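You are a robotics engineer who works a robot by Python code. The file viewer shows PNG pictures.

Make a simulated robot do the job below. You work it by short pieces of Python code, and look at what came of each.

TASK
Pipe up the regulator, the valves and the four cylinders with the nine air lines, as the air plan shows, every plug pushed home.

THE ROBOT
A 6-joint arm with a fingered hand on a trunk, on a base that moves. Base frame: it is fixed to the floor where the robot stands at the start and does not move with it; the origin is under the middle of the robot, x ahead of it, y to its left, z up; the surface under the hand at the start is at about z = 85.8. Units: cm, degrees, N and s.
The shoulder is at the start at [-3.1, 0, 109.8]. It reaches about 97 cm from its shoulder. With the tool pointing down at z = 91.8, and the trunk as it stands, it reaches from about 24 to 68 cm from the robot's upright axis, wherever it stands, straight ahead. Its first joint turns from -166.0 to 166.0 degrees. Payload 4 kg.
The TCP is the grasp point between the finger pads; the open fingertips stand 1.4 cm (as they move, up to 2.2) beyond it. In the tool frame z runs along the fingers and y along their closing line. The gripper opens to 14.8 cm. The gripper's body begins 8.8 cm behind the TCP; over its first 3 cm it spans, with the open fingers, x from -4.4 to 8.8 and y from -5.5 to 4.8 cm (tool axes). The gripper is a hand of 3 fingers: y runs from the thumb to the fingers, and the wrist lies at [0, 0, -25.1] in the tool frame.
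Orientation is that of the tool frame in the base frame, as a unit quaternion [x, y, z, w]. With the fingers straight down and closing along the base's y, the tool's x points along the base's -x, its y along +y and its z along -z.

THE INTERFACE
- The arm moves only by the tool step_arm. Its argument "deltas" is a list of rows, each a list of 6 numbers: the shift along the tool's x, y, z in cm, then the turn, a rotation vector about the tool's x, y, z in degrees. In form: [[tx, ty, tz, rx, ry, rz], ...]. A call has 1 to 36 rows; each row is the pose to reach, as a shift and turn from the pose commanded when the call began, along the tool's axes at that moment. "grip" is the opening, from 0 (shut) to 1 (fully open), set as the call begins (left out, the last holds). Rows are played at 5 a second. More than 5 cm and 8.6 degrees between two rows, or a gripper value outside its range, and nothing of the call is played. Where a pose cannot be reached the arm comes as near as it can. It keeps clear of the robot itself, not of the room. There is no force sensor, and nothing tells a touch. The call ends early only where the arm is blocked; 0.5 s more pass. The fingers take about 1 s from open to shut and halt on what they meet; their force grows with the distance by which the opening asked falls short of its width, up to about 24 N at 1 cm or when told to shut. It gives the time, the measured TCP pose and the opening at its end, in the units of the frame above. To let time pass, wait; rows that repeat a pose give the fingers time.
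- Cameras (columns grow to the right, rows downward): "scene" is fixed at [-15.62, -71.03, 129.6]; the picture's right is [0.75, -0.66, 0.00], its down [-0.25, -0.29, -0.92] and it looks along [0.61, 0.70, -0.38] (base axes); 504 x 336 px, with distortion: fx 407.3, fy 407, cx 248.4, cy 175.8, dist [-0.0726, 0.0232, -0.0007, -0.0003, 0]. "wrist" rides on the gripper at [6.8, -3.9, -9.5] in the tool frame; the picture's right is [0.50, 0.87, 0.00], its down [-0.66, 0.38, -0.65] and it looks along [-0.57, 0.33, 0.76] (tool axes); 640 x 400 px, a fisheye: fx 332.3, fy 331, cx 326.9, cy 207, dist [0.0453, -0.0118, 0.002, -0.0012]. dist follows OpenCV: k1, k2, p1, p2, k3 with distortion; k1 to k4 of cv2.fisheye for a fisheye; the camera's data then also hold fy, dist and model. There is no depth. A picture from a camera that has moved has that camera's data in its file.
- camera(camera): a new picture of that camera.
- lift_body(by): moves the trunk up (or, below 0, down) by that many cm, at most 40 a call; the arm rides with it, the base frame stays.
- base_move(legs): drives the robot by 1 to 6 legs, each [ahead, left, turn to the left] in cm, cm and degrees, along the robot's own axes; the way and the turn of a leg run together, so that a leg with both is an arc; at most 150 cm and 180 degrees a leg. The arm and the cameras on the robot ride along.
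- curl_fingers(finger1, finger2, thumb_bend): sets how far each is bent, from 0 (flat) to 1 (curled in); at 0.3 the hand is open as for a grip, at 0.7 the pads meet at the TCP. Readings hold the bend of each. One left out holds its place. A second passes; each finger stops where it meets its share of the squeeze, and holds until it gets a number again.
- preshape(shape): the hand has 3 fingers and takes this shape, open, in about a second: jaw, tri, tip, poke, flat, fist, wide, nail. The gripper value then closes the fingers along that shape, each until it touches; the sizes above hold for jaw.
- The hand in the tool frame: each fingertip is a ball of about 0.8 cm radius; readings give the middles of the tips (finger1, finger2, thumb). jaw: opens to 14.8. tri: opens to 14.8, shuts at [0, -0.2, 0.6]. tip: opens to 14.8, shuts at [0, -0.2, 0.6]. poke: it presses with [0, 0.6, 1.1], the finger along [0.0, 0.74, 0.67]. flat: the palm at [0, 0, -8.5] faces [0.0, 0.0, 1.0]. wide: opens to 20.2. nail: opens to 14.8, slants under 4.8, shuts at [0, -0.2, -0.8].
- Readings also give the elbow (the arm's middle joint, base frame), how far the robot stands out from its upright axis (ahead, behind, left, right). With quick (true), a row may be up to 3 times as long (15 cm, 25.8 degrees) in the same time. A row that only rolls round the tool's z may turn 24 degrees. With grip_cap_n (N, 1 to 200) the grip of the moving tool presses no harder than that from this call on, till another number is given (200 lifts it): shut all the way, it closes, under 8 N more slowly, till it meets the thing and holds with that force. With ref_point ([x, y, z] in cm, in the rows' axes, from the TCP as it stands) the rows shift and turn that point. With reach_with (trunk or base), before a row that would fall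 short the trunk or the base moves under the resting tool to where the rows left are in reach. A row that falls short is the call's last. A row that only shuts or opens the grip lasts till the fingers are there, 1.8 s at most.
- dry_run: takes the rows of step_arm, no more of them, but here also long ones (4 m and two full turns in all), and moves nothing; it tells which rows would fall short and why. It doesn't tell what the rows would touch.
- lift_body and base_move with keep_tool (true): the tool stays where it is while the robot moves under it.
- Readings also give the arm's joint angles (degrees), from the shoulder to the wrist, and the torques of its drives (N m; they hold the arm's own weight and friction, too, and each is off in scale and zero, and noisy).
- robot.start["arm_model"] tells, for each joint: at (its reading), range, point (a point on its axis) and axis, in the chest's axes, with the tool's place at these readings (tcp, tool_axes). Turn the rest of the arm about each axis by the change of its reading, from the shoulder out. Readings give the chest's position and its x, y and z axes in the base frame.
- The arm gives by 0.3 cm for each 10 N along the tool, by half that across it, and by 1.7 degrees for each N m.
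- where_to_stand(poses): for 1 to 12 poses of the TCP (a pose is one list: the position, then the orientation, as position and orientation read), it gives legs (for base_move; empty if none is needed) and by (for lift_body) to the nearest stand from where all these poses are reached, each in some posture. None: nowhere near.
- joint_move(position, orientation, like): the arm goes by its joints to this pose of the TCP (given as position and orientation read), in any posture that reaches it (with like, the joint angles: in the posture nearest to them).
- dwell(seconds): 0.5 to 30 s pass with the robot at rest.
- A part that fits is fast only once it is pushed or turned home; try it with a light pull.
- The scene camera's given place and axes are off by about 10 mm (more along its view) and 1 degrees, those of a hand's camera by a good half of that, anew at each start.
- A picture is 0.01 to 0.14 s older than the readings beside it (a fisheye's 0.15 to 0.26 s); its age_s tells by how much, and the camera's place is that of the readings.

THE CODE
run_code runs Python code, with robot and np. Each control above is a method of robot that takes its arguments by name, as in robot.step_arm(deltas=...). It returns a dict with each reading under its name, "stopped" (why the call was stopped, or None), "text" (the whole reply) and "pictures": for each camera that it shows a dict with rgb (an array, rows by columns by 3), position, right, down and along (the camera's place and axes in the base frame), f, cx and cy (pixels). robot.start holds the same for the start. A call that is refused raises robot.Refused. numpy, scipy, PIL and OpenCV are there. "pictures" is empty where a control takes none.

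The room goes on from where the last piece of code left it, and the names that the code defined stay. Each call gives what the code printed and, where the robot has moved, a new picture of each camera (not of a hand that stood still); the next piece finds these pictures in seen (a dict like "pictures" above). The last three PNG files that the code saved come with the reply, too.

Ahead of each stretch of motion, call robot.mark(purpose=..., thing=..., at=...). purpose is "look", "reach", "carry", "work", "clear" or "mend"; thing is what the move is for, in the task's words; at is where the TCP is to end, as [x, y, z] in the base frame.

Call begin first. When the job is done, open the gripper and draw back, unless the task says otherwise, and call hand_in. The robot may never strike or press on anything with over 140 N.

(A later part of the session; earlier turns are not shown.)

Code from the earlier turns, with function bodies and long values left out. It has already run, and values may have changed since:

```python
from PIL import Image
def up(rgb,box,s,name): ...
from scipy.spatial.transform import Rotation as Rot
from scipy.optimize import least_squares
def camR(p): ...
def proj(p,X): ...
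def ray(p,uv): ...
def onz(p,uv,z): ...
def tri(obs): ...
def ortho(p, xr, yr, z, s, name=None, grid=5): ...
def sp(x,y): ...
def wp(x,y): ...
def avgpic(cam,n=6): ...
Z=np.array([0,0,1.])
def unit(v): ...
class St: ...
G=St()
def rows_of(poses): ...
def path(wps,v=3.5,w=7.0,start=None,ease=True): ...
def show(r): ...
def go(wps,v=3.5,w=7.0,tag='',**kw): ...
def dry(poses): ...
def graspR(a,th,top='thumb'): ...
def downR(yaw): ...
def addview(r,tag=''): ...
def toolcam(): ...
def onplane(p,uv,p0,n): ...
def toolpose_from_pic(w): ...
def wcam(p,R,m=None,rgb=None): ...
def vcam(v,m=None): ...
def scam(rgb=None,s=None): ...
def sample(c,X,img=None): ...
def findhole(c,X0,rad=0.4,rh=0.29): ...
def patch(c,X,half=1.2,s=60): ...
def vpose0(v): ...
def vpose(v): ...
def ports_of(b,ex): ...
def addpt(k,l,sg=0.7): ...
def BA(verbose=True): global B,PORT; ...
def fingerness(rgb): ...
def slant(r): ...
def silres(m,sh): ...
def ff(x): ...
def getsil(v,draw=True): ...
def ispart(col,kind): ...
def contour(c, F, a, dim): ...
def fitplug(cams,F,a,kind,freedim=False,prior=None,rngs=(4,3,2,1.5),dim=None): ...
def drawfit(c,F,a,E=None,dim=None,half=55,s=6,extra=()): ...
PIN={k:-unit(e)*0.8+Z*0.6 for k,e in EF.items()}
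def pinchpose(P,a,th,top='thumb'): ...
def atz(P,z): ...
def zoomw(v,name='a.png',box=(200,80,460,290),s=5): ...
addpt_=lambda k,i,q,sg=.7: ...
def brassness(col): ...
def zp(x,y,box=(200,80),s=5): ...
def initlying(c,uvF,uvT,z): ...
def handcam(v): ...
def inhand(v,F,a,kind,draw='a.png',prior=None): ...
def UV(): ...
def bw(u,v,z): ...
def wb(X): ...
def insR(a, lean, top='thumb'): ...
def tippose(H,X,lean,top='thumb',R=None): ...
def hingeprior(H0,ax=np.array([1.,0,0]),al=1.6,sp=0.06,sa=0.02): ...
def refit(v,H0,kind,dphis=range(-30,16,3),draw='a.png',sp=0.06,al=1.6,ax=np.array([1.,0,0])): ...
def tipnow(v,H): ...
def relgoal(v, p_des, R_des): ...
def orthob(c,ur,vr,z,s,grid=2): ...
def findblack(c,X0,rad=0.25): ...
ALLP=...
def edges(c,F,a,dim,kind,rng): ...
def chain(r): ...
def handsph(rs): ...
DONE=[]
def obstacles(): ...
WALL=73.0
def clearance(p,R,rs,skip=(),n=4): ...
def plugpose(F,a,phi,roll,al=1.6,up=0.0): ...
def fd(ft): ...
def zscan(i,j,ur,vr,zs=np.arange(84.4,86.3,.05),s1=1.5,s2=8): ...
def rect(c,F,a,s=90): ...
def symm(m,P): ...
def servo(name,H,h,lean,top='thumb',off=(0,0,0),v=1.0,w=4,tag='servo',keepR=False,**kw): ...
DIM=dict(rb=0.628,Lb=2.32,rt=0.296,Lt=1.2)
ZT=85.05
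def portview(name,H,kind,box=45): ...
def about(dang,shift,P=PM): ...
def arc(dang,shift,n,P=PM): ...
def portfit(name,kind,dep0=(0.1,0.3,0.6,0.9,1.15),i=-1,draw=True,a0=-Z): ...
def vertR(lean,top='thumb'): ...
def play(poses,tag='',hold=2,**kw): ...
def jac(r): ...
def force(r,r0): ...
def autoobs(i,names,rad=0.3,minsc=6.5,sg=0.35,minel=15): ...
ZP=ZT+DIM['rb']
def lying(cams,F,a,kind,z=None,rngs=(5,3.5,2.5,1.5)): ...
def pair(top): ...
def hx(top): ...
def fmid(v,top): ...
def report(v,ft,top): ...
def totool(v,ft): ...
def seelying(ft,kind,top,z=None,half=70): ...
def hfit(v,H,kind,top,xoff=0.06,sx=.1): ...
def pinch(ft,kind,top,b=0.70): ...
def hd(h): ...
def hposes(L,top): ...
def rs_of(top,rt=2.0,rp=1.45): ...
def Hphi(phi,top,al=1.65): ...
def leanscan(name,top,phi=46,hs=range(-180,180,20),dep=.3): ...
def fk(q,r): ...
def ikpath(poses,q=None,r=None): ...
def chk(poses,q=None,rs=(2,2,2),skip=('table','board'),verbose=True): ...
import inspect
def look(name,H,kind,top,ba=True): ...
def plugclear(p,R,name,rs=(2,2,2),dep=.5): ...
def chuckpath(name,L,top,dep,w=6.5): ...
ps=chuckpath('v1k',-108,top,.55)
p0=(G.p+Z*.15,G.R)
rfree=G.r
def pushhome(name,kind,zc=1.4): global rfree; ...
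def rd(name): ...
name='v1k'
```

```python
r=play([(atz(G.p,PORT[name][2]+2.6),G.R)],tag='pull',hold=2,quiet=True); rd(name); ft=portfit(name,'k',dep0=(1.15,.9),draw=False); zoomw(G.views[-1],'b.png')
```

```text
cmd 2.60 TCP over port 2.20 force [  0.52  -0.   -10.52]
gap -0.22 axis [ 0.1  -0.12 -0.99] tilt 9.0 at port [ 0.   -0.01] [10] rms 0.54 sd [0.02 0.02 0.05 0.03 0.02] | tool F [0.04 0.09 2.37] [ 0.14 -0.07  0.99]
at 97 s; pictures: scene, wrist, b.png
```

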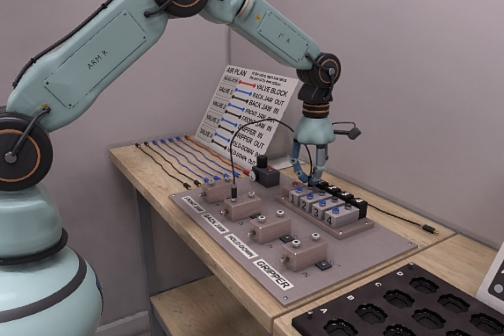

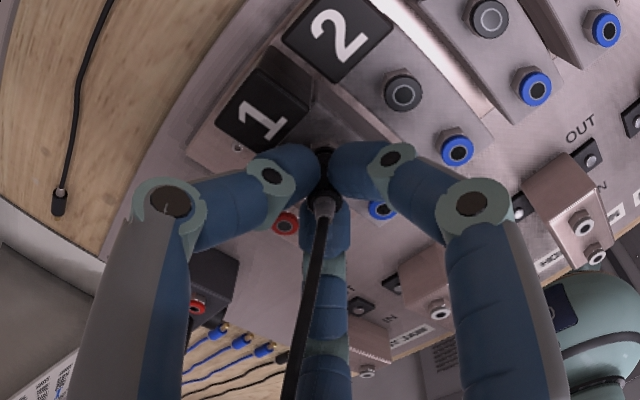

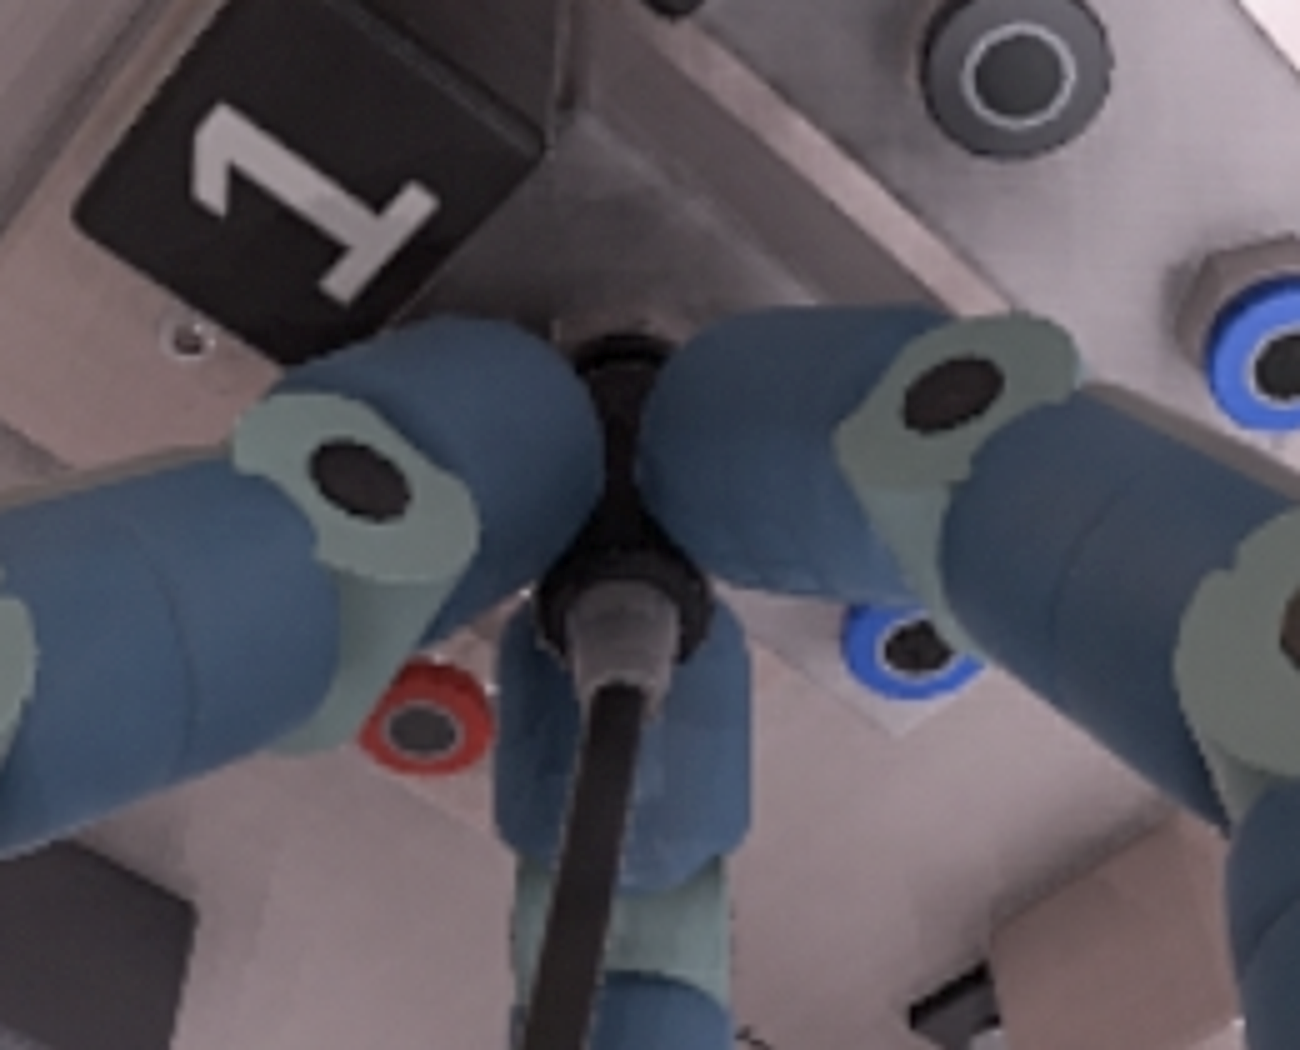

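```python
DONE.append('v1k')
p1=atz(G.p,PORT['v1k'][2]+2.2)
wps=[(p1+Z*5,G.R),(p1+Z*15.5+bw(-.5,2,0),Rot.from_euler('z',10,degrees=True)*G.R)]
robot.mark(purpose='clear',thing='black air line at valve 1',at=wps[-1][0].tolist())
ps=[(p1,G.R)]*2+path(wps,v=3.2,start=(p1,G.R))
r=play(ps,tag='rise',grip=0.165,hold=2)
v=G.views[-1]; up(v['w']['rgb'],(0,0,640,400),2,'a.png'); up(v['s']['rgb'],(100,40,440,300),4,'b.png')
```

```text
t 99.2 pos [55.33, -11.59, 108.45] err [ 0.05 -0.09 -0.13] rot err [-0.16 -0.02 -0.15] gap 2.56 stopped None
  tips [[1.72, 0.99, 0.53], [-1.8, 1.1, 0.6], [0.04, -1.95, 0.61]] bend [0.64, 0.63, 0.63] 
  q [12.1, 27.2, 0.0, 67.7, 1.9, 76.3, 155.2] tau [0.79, -21.57, -0.09, -7.42, -0.02, -0.14, 0.03]
at 99 s; pictures: scene, wrist, a.png, b.png
```

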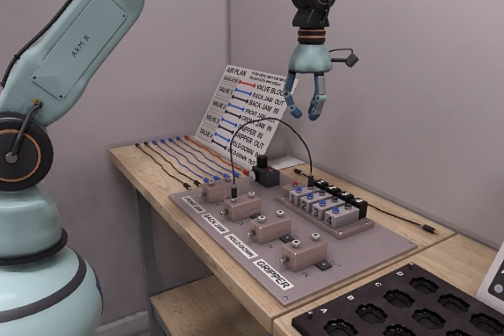

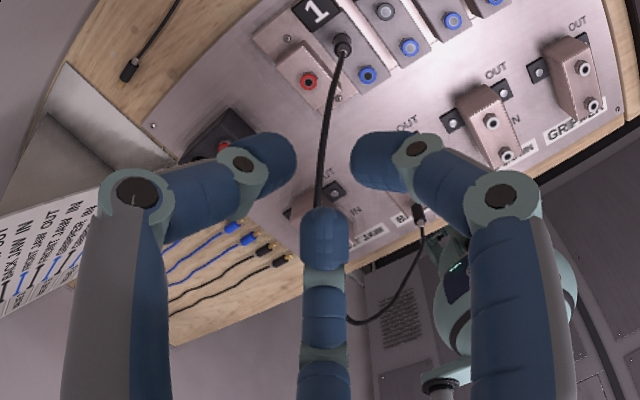

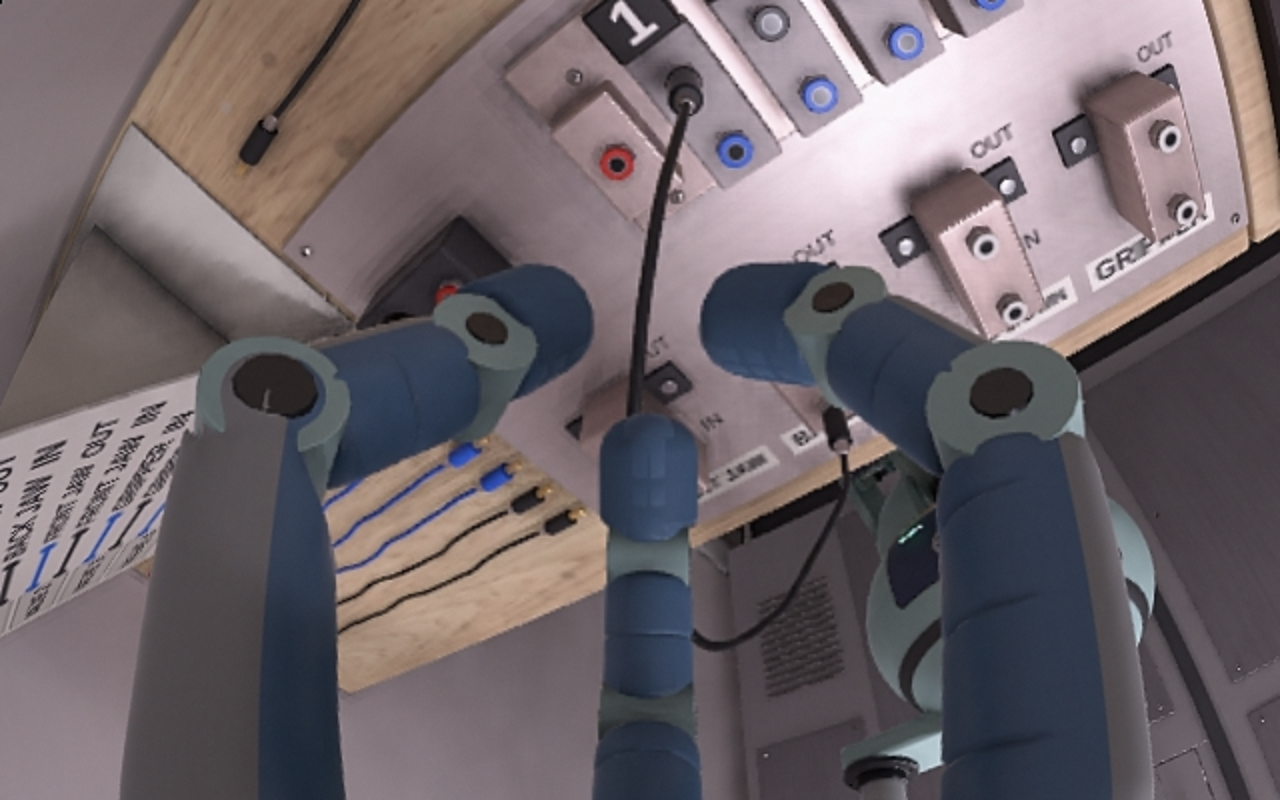

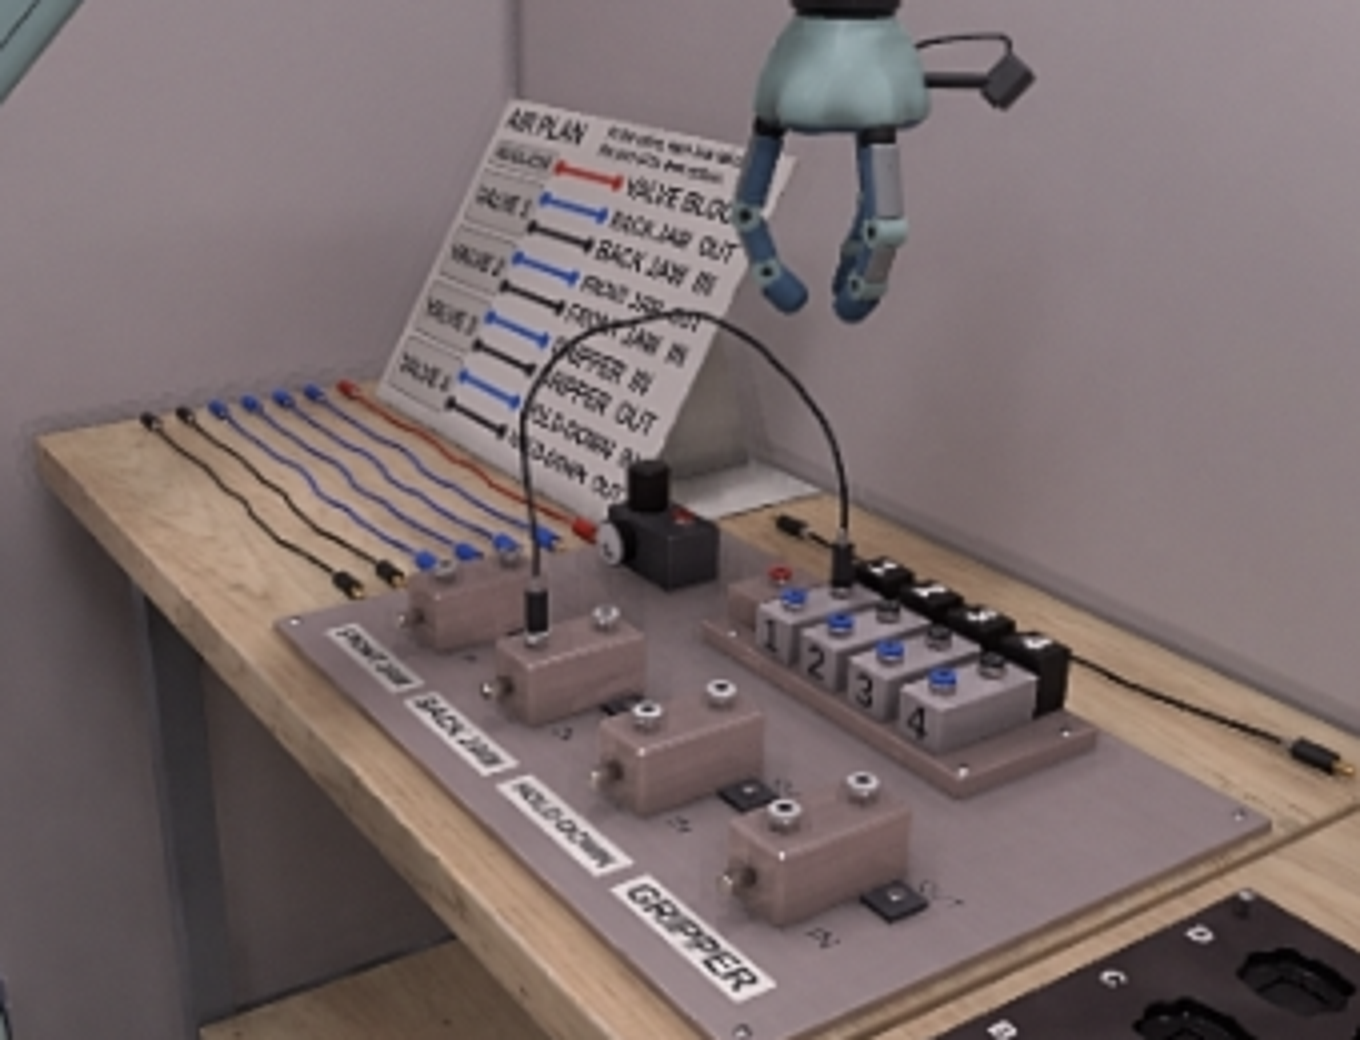

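```python
i=len(G.views)-1; t=autoobs(i,[k for k in ALLP if k not in DONE],.3,minel=15); BA(False); U,V=UV()
v=G.views[i]; cw=vcam(v); cs=scam(v['s']['rgb'])
spx=np.array([(535,575),(530,500),(524,430),(535,385),(565,345),(610,325),(660,317),(700,316),(740,330),(780,362),(815,410),(838,460),(845,520)])/4+[100,40]-.375
wpx=np.array([(845,455),(840,500),(825,545),(800,585),(770,618),(735,642),(700,640),(635,400),(640,330),(650,260),(665,190),(680,125)])/2-.25
from scipy.interpolate import BSpline
def bez(C,n=200):
    k=3; m=len(C); kn=np.r_[[0]*k,np.linspace(0,1,m-k+1),[1]*k]; return BSpline(kn,C,k)(np.linspace(0,1,n))
A=PORT['BJin']+Z*3.2; Bq=PORT['v1k']+Z*3.2
C0=np.array([A+Z*8,(A*.7+Bq*.3)+Z*13,(A*.3+Bq*.7)+Z*13,Bq+Z*8])
def curve(x): return bez(np.vstack([A,A+Z*3,x.reshape(-1,3),Bq+Z*3,Bq]),400)
def f(x):
    X=curve(x); r=[]
    for c,px in ((cs,spx),(cw,wpx)):
        uv=proj(c,X); r+=list(np.linalg.norm(uv[None]-px[:,None],axis=2).min(1))
    return np.r_[r,(x-C0.ravel())*.05]
so=least_squares(f,C0.ravel()); X=curve(so.x); print(np.round(so.fun[:25],1)); print(np.round([wb(q) for q in X[::33]],1)); print('len',np.linalg.norm(np.diff(X,axis=0),axis=1).sum())
ARCH={'K1':X}
Image.fromarray(orthob(cw,(30,58),(16,44),ZP,30)).save('a.png')
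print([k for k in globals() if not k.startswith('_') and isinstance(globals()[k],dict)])
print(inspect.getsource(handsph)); print(PIN, WALL)
```

```text
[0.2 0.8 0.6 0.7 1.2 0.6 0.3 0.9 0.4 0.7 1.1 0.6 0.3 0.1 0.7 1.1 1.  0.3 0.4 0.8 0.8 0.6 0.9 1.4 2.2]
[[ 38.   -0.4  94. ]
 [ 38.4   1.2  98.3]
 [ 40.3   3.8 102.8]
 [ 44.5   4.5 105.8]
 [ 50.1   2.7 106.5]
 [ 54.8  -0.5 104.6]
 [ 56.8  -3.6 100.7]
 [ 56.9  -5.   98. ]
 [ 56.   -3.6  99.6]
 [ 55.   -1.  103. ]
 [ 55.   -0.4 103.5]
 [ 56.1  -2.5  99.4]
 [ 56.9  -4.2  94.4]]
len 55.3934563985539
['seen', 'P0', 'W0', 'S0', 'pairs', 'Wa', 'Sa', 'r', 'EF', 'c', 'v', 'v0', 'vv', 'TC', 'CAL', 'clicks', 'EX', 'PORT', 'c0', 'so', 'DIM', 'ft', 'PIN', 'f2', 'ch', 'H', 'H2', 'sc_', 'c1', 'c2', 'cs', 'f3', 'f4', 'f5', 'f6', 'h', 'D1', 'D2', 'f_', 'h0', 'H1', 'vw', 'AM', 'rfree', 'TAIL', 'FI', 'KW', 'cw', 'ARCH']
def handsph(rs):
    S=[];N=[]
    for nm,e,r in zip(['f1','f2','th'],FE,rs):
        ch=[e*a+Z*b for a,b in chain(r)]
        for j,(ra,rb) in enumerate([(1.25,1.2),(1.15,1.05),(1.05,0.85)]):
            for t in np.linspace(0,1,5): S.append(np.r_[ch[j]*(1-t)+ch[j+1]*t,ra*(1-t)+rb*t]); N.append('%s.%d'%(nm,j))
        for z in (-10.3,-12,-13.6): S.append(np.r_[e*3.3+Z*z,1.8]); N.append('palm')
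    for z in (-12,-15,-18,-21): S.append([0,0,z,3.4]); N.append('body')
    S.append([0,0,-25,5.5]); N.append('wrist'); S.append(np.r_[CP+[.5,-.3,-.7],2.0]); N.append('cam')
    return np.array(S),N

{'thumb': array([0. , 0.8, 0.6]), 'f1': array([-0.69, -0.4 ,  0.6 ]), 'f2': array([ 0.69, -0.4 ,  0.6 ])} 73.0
at 99 s; pictures: a.png
```

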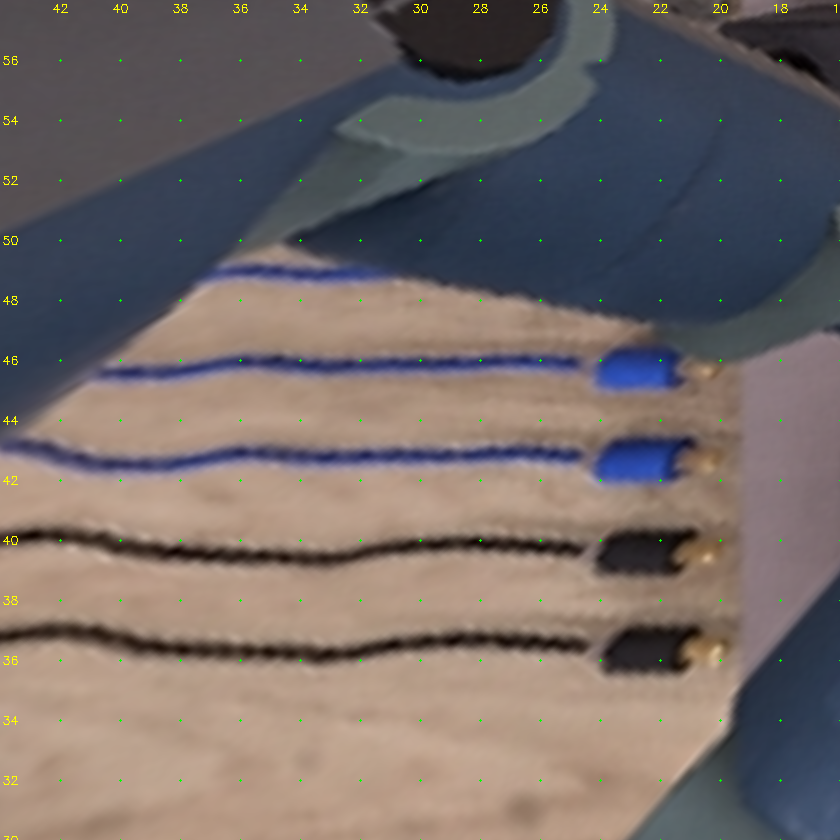

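```python
A_=np.array([(38,-.4,94),(38.4,1.2,98.3),(40.3,3.8,102.8),(44.5,4.5,105.8),(50.1,2.7,106.5),(54.8,-.5,104.4),(56.6,-3.2,99.8),(56.9,-4.2,94.1)])
def densify(P,n=80):
    P=np.array(P,float); t=np.r_[0,np.cumsum(np.linalg.norm(np.diff(P,axis=0),axis=1))]
    from scipy.interpolate import CubicSpline
    return CubicSpline(t,P)(np.linspace(0,t[-1],n))
ARCH={'K1':np.array([bw(*q) for q in densify(A_)])}; print('len',np.linalg.norm(np.diff(ARCH['K1'],axis=0),axis=1).sum())
def archclear(poses,rs=(2,2,2),skip=()):
    S,N=handsph(rs); out=[]
    for k,Xa in ARCH.items():
        if k in skip: continue
        b=(99,)
        for j,(p,R) in enumerate(poses):
            d=np.linalg.norm((p+R.apply(S[:,:3]))[:,None]-Xa[None],axis=2).min(1)-S[:,3]-.2; m=d.argmin()
            if d[m]<b[0]: b=(round(float(d[m]),1),N[m],k,j)
        out.append(b)
    return sorted(out)
_obs0=obstacles
def obstacles():
    bx=[b for b in _obs0() if b[0]!='table']+[('table',[26.6,-32,80],[73,66,85.0])]
    for j in range(8): bx.append(('sign',[56.5+j*1.2,20,85],[69,50,85+(j+1)*2.9]))
    return bx
top='thumb'
ft=lying([cw],bw(36.35,21.35,ZP),hd(-90),'k'); print(wb(ft['F']),wb(ft['a']),ft['n'],ft['rms'])
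P=wb(ft['F']-ft['a']*1.65)
wps=hposes([(53,5,110,80,0),(48,12,108.5,140,0),(42,18.5,103.5,200,4),(37.5,22,96,250,14),(P[0]-.1,P[1],90.5,270,22),(P[0]-.1,P[1],87.7,270,22)],top)
ps=path(wps,v=3.5,w=8.2); Q=chk(ps); print(archclear(ps))
# sign position from the scene picture
for q in [(380,400),(655,480),(795,160),(512,100)]:
    print(wb(onz(cs,np.array(q)/4+[100,40],ZT)),wb(onz(cs,np.array(q)/4+[100,40],106)))
```

```text
len 39.24647113687828
[36.35 21.02 85.68] [-0.01 -1.   -0.  ] [50] 0.26855209729403845
rows 33 end q [-30.  31.   0. 103. -26.  56. -32.] min margin [134.  87.  99.  44. 138.  38.  21.] min q6 56 max step 7 err 0.02 clear ((5.43, 'th.1', 'FJ'), 32)
[(2.1, 'f2.2', 'K1', 0)]
[57.62 62.45 85.05] [ 28.68  -1.61 106.  ]
[67.01 30.34 85.05] [ 33.6  -18.46 106.  ]
[185.53 160.53  85.05] [ 95.8   49.85 106.  ]
[187.28 267.71  85.05] [ 96.71 106.1  106.  ]
at 99 s; pictures: none, as the robot has not moved
```

```python
def obstacles():
    bx=[b for b in _obs0() if b[0]!='table']+[('table',[26.6,-32,80],[73,66,85.0])]
    for j in range(8): bx.append(('sign',[57+j*1.2,20,85],[69,63,85+(j+1)*3.1]))
    return bx
P[1]=22.85
wps=hposes([(53,5,110,80,0),(48,12,108.5,140,0),(42,18.5,103.5,200,4),(37.5,22,96,250,14),(P[0]-.1,P[1],90.5,270,22),(P[0]-.1,P[1],87.7,270,22)],top)
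ps=path(wps,v=3.5,w=8.2)
robot.mark(purpose='reach',thing='second black air line, near plug',at=ps[-1][0].tolist())
r=play(ps,tag='hover K4',grip=0.16,hold=3)
ft=seelying(ft,'k',top); zoomw(G.views[-1],'b.png')
```

```text
t 106.5 pos [39.39, 15.91, 88.5] err [-0.07 -0.11 -0.06] rot err [-0.   -0.15 -0.26] gap 2.37 stopped None
  tips [[1.72, 0.99, 0.62], [-1.71, 1.03, 0.57], [0.04, -1.95, 0.61]] bend [0.64, 0.64, 0.64] 
  q [-30.2, 31.1, 0.0, 103.0, -25.8, 55.7, -31.9] tau [-1.23, -20.04, 0.04, -4.71, -0.21, 0.2, 0.02]
lying [36.22 21.12 85.68] heading -89.0 phi 67.2 skew -1.2 | along -1.90 up 1.86 side 0.14 n [54] rms 0.59
at 107 s; pictures: scene, wrist, a.png, b.png
```

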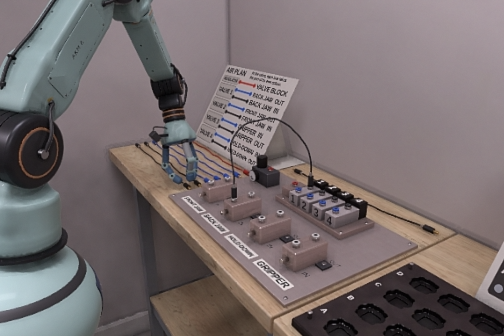

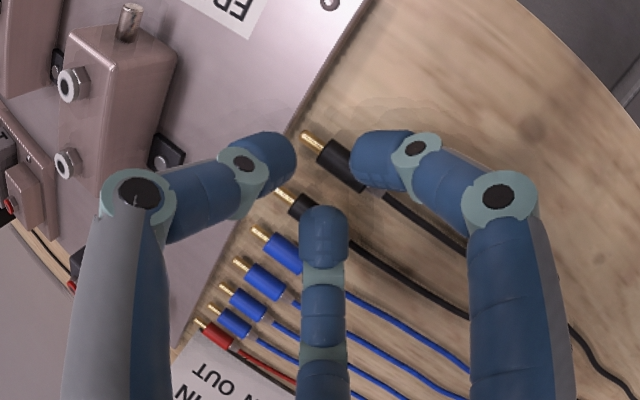

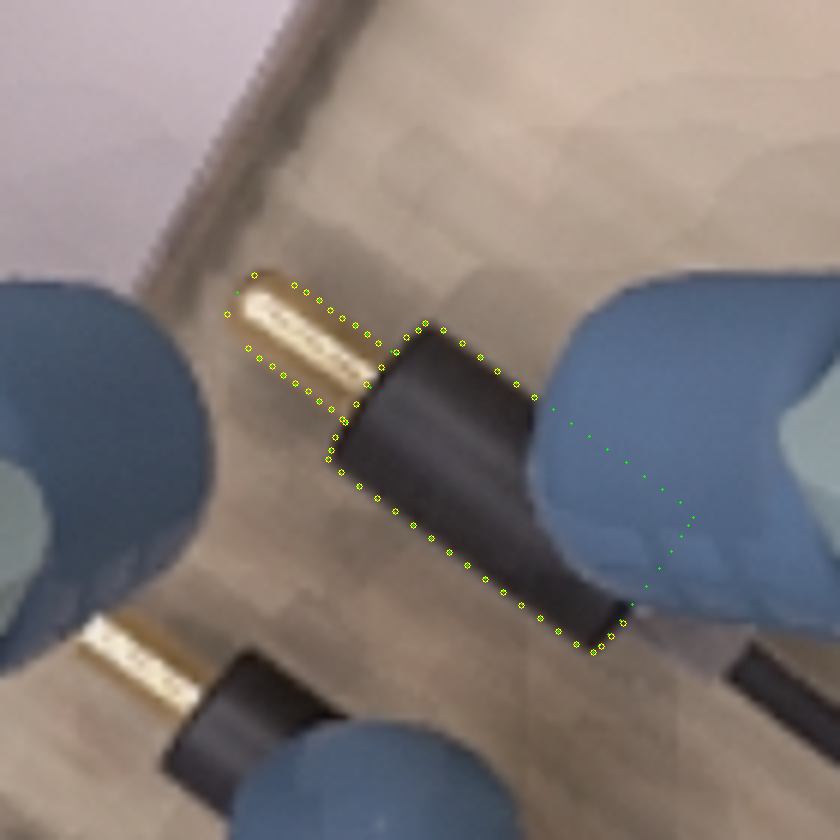

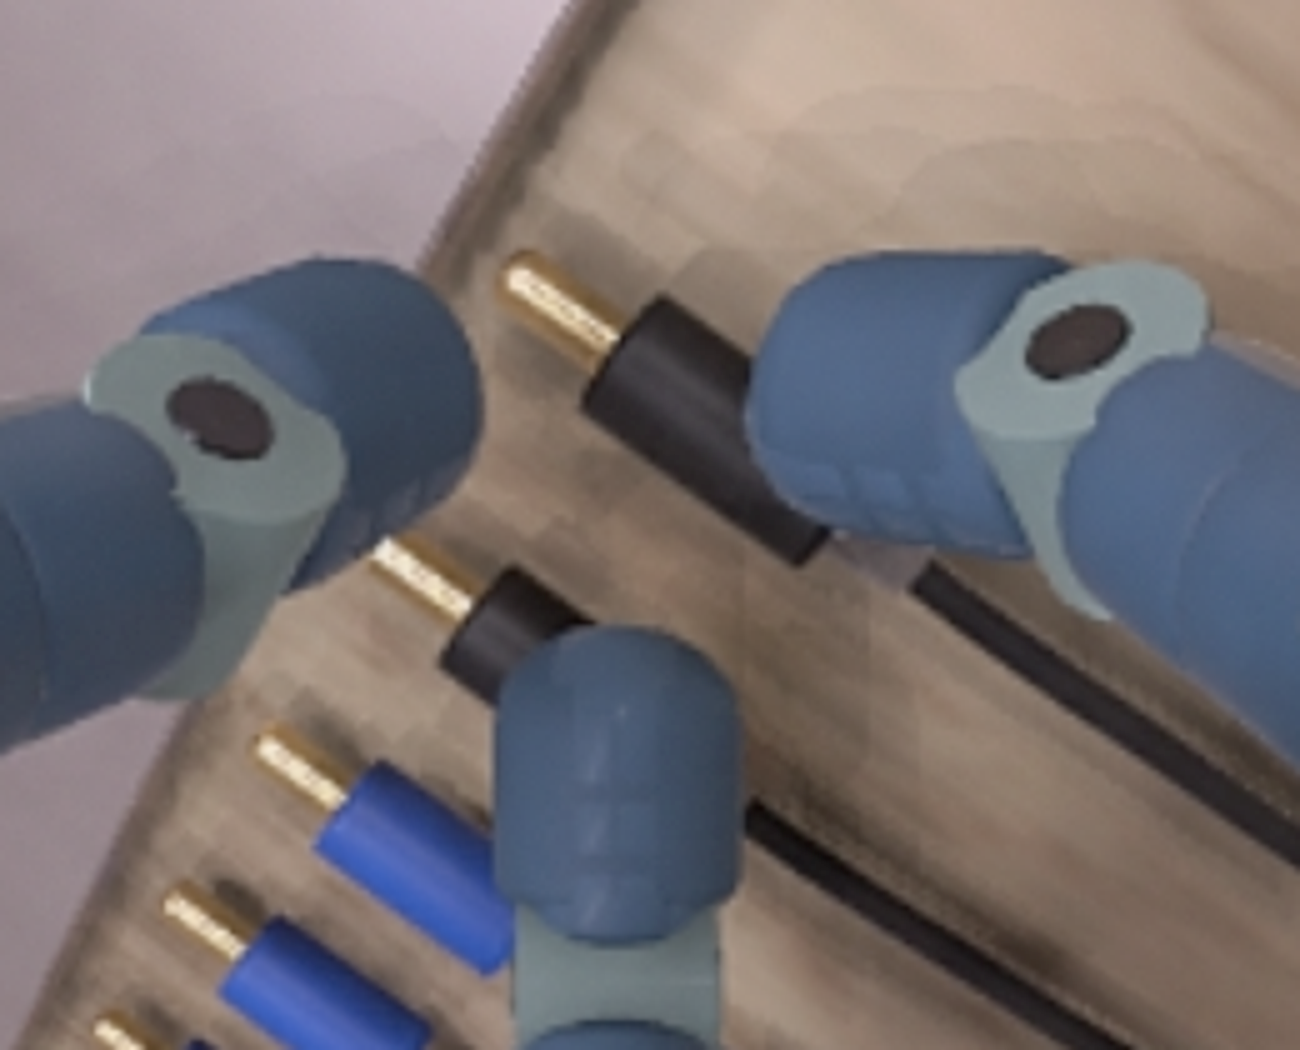

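```python
cw=vcam(G.views[-1]); LY={}
for nm,u,k in [('K2',39.3,'k'),('B_a',42.3,'b'),('B_b',45.3,'b'),('B_c',48.3,'b'),('B_d',51.3,'b'),('R',54.3,'r')]:
    f=lying([cw],bw(u,21.15,ZP),hd(-90),k); LY[nm]=f; print(nm,wb(f['F']),wb(f['a']),f['n'],'%.2f'%f['rms'])
def lyclear(p,R,f,rs=(2,2,2)):
    S,N=handsph(rs); X=p+R.apply(S[:,:3])-f['F']; s=-(X@f['a']); rr=np.linalg.norm(X+np.outer(s,f['a']),axis=1)
    d1=np.hypot(np.maximum(np.maximum(-s,s-DIM['Lb']),0),np.maximum(rr-DIM['rb'],0)); d2=np.hypot(np.maximum(-s-1.2,0),np.maximum(rr-.25,0))
    d=np.minimum(d1,d2)-S[:,3]; j=d.argmin(); return round(float(d[j]),2),N[j]
def rollpath(ft,top,du=-2.2,th=50):
    P=wb(ft['F']-ft['a']*1.65); h=np.degrees(np.arctan2(ft['a']@V,ft['a']@U))
    return hposes([(P[0]-.15,P[1],86.9,h,22),(P[0]-.55,P[1],86.45,h,24),(P[0]+du*.65,P[1],86.3,h,35),(P[0]+du,P[1],86.25,h,th-3)],top)
wps=rollpath(ft,top); ps=path(wps,v=.6,w=5)
for p,R in ps: print(wb(p+R.apply(PIN[top])),lyclear(p,R,LY['K2']),lyclear(p,R,ft),clearance(p,R,(2,2,2),n=2))
```

```text
K2 [39.43 21.34 85.66] [ 0.   -1.   -0.01] [38] 0.37
B_a [42.51 21.34 85.68] [ 0. -1. -0.] [41] 0.51
B_b [45.56 21.34 85.72] [-0. -1.  0.] [48] 0.43
B_c [48.68 21.35 85.7 ] [-0. -1.  0.] [39] 0.33
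B_d [51.77 21.35 85.69] [-0. -1. -0.] [31] 0.32
R [55.04 20.89 85.69] [-0.02 -1.    0.  ] [53] 0.35
[36.23 22.81 87.42] (0.7, 'f2.2') (0.87, 'f1.2') [(1.49, 'f1.2', 'table'), (2.0, 'th.2', 'board')]
[36.05 22.77 86.92] (0.37, 'f2.2') (0.48, 'f2.2') [(1.0, 'f1.2', 'table'), (1.53, 'th.2', 'board')]
[35.73 22.76 86.5 ] (0.2, 'f2.2') (-0.02, 'f2.2') [(0.57, 'f1.2', 'table'), (1.22, 'th.2', 'board')]
[35.35 22.76 86.38] (0.29, 'f2.2') (-0.41, 'f2.2') [(0.44, 'f1.2', 'table'), (1.31, 'th.2', 'board')]
[34.99 22.76 86.33] (0.47, 'f2.1') (-0.74, 'f2.2') [(0.37, 'f1.2', 'table'), (1.48, 'th.2', 'board')]
[34.67 22.77 86.29] (0.61, 'f2.1') (-0.85, 'f2.2') [(0.32, 'f1.2', 'table'), (1.67, 'th.2', 'board')]
[34.37 22.77 86.27] (0.78, 'f2.1') (-0.89, 'f2.2') [(0.29, 'f1.2', 'table'), (1.86, 'th.2', 'board')]
[34.1  22.77 86.25] (0.95, 'f2.1') (-0.9, 'f2.2') [(0.26, 'f1.2', 'table'), (2.06, 'th.2', 'board')]
[33.99 22.77 86.25] (1.03, 'f2.1') (-0.9, 'f2.2') [(0.25, 'f1.2', 'table'), (2.15, 'th.2', 'board')]
at 107 s; pictures: none, as the robot has not moved
```

```python
def rollpath(ft,top,du=-1.9,th=50):
    P=wb(ft['F']-ft['a']*1.65); h=np.degrees(np.arctan2(ft['a']@V,ft['a']@U))
    return hposes([(P[0]-.15,P[1],86.9,h,22),(P[0]-.55,P[1],86.45,h,24),(P[0]+du*.68,P[1],86.28,h,36),(P[0]+du,P[1],86.12,h,th)],top)
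ps=path(rollpath(ft,top),v=.6,w=5.5); print(min(lyclear(p,R,LY['K2']) for p,R in ps))
r=play(ps,tag='roll',hold=3)
ft0=dict(ft,F=ft['F']-U*1.6); ft=seelying(ft0,'k',top); zoomw(G.views[-1],'b.png')
```

```text
(0.2, 'f2.2')
t 109.0 pos [37.61, 16.73, 87.11] err [ 0.04  0.01 -0.01] rot err [-0.19  0.1  -0.23] gap 2.37 stopped None
  tips [[1.72, 0.99, 0.62], [-1.71, 1.03, 0.57], [0.04, -1.95, 0.61]] bend [0.64, 0.64, 0.64] 
  q [-39.0, 47.6, 0.0, 88.6, -35.6, 82.5, -20.7] tau [-1.84, -22.53, 0.07, -4.27, -0.29, 0.62, 0.02]
lying [34.45 21.09 85.65] heading -95.0 phi 39.3 skew 5.8 | along -1.84 up 0.26 side -0.25 n [54] rms 0.46
at 109 s; pictures: scene, wrist, a.png, b.png
```

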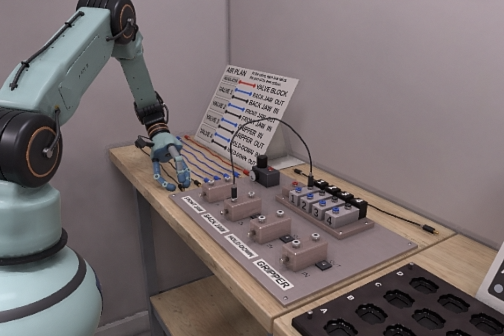

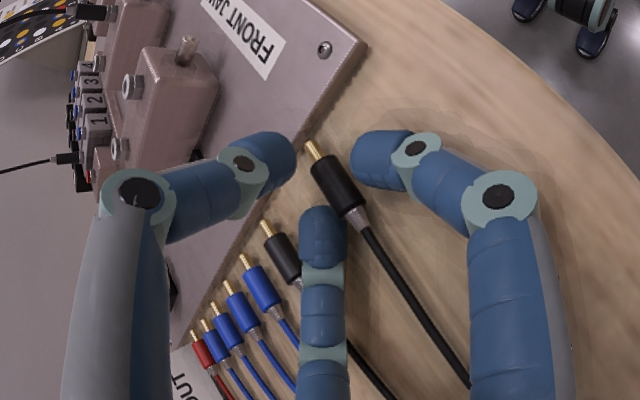

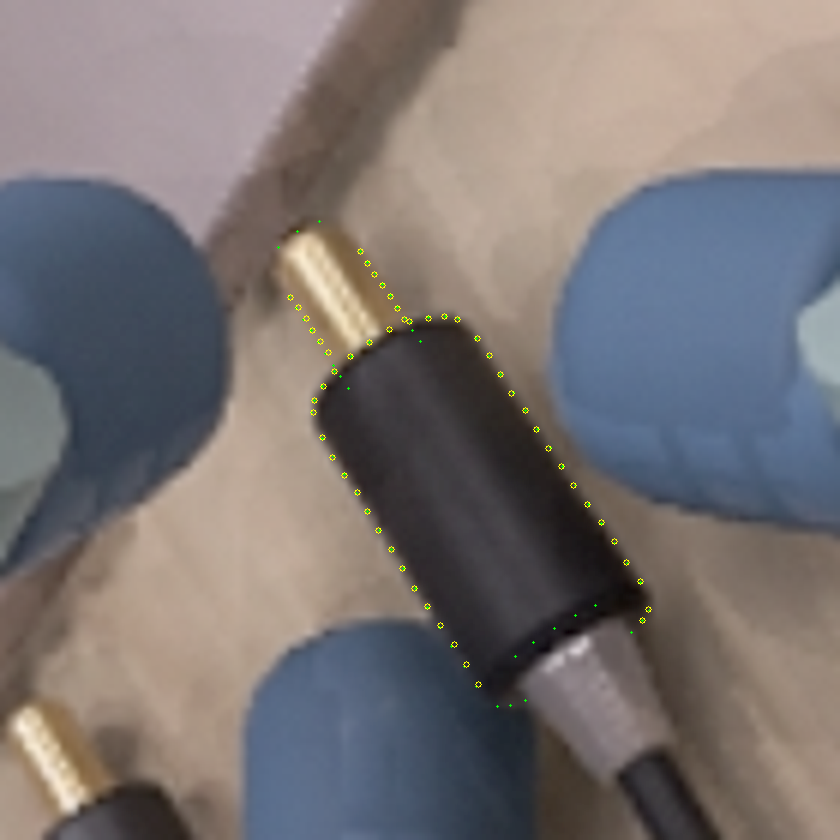

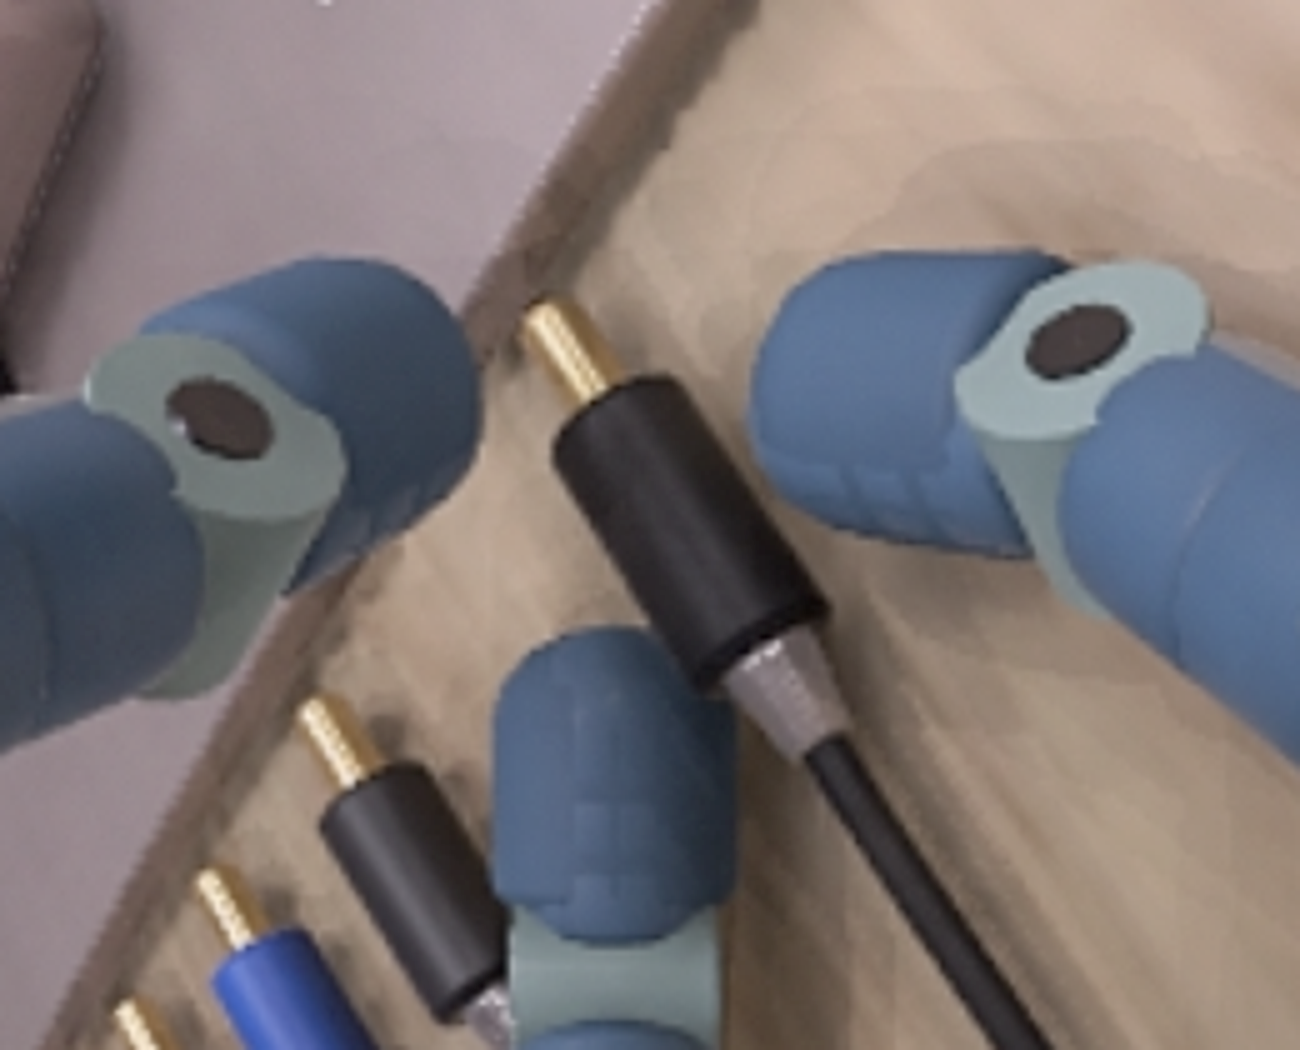

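```python
def settle(ft,top,z=85.87,th=51,al=1.65,dh=0):
    a=Rot.from_euler('z',dh,degrees=True).apply(ft['a']); p,R=pinchpose(atz(ft['F']-ft['a']*al,z),a,th,top)
    e=np.array(G.r['position'])-G.p
    return p-e*.5,R
p,R=settle(ft,top,dh=1.5); print(lyclear(p,R,LY['K2']),clearance(p,R,(2,2,2),n=2))
rfree=G.r
r=go([(p,R)],v=.4,w=3,tag='settle',hold=2); print(force(G.r,rfree))
ft=seelying(ft,'k',top)
H=pinch(ft,'k',top); zoomw(G.views[-1],'b.png')
```

```text
(0.04, 'f2.1') [(-0.13, 'f1.2', 'table'), (2.01, 'th.2', 'board')]
t 110.1 pos [37.94, 16.48, 86.87] err [ 0.09 -0.18 -0.  ] rot err [0.   0.14 0.02] gap 2.4 stopped None
  tips [[1.81, 0.83, 0.61], [-1.7, 0.92, 0.47], [0.04, -1.95, 0.61]] bend [0.64, 0.64, 0.64] 
  q [-37.7, 49.4, 0.0, 85.3, -33.6, 85.3, -19.9] tau [-1.0, -21.31, -0.28, -4.56, -0.4, 0.15, 0.01]
[-1.14  0.51  2.48]
lying [34.56 21.08 85.6 ] heading -95.2 phi 38.8 skew 1.7 | along -1.68 up 0.27 side -0.11 n [54] rms 0.79
t 111.0 pos [37.96, 16.5, 86.86] err [ 0.11 -0.16 -0.01] rot err [-0.01  0.09  0.18] gap 1.41 stopped None
  tips [[1.25, 0.61, 0.76], [-1.18, 0.62, 0.65], [0.04, -1.95, 0.61]] bend [0.66, 0.66, 0.64] 
  q [-37.7, 49.4, 0.0, 85.3, -33.6, 85.2, -19.8] tau [-1.61, -22.62, -0.07, -4.42, -0.3, 0.54, 0.05]
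in hand F [ 0.09 -0.11  2.14] a [ 0.01 -0.6   0.8 ] phi 36.5 skew 0.8 | along -1.58 up 0.27 side 0.04 n [39] rms 0.55
at 111 s; pictures: scene, wrist, a.png, b.png
```

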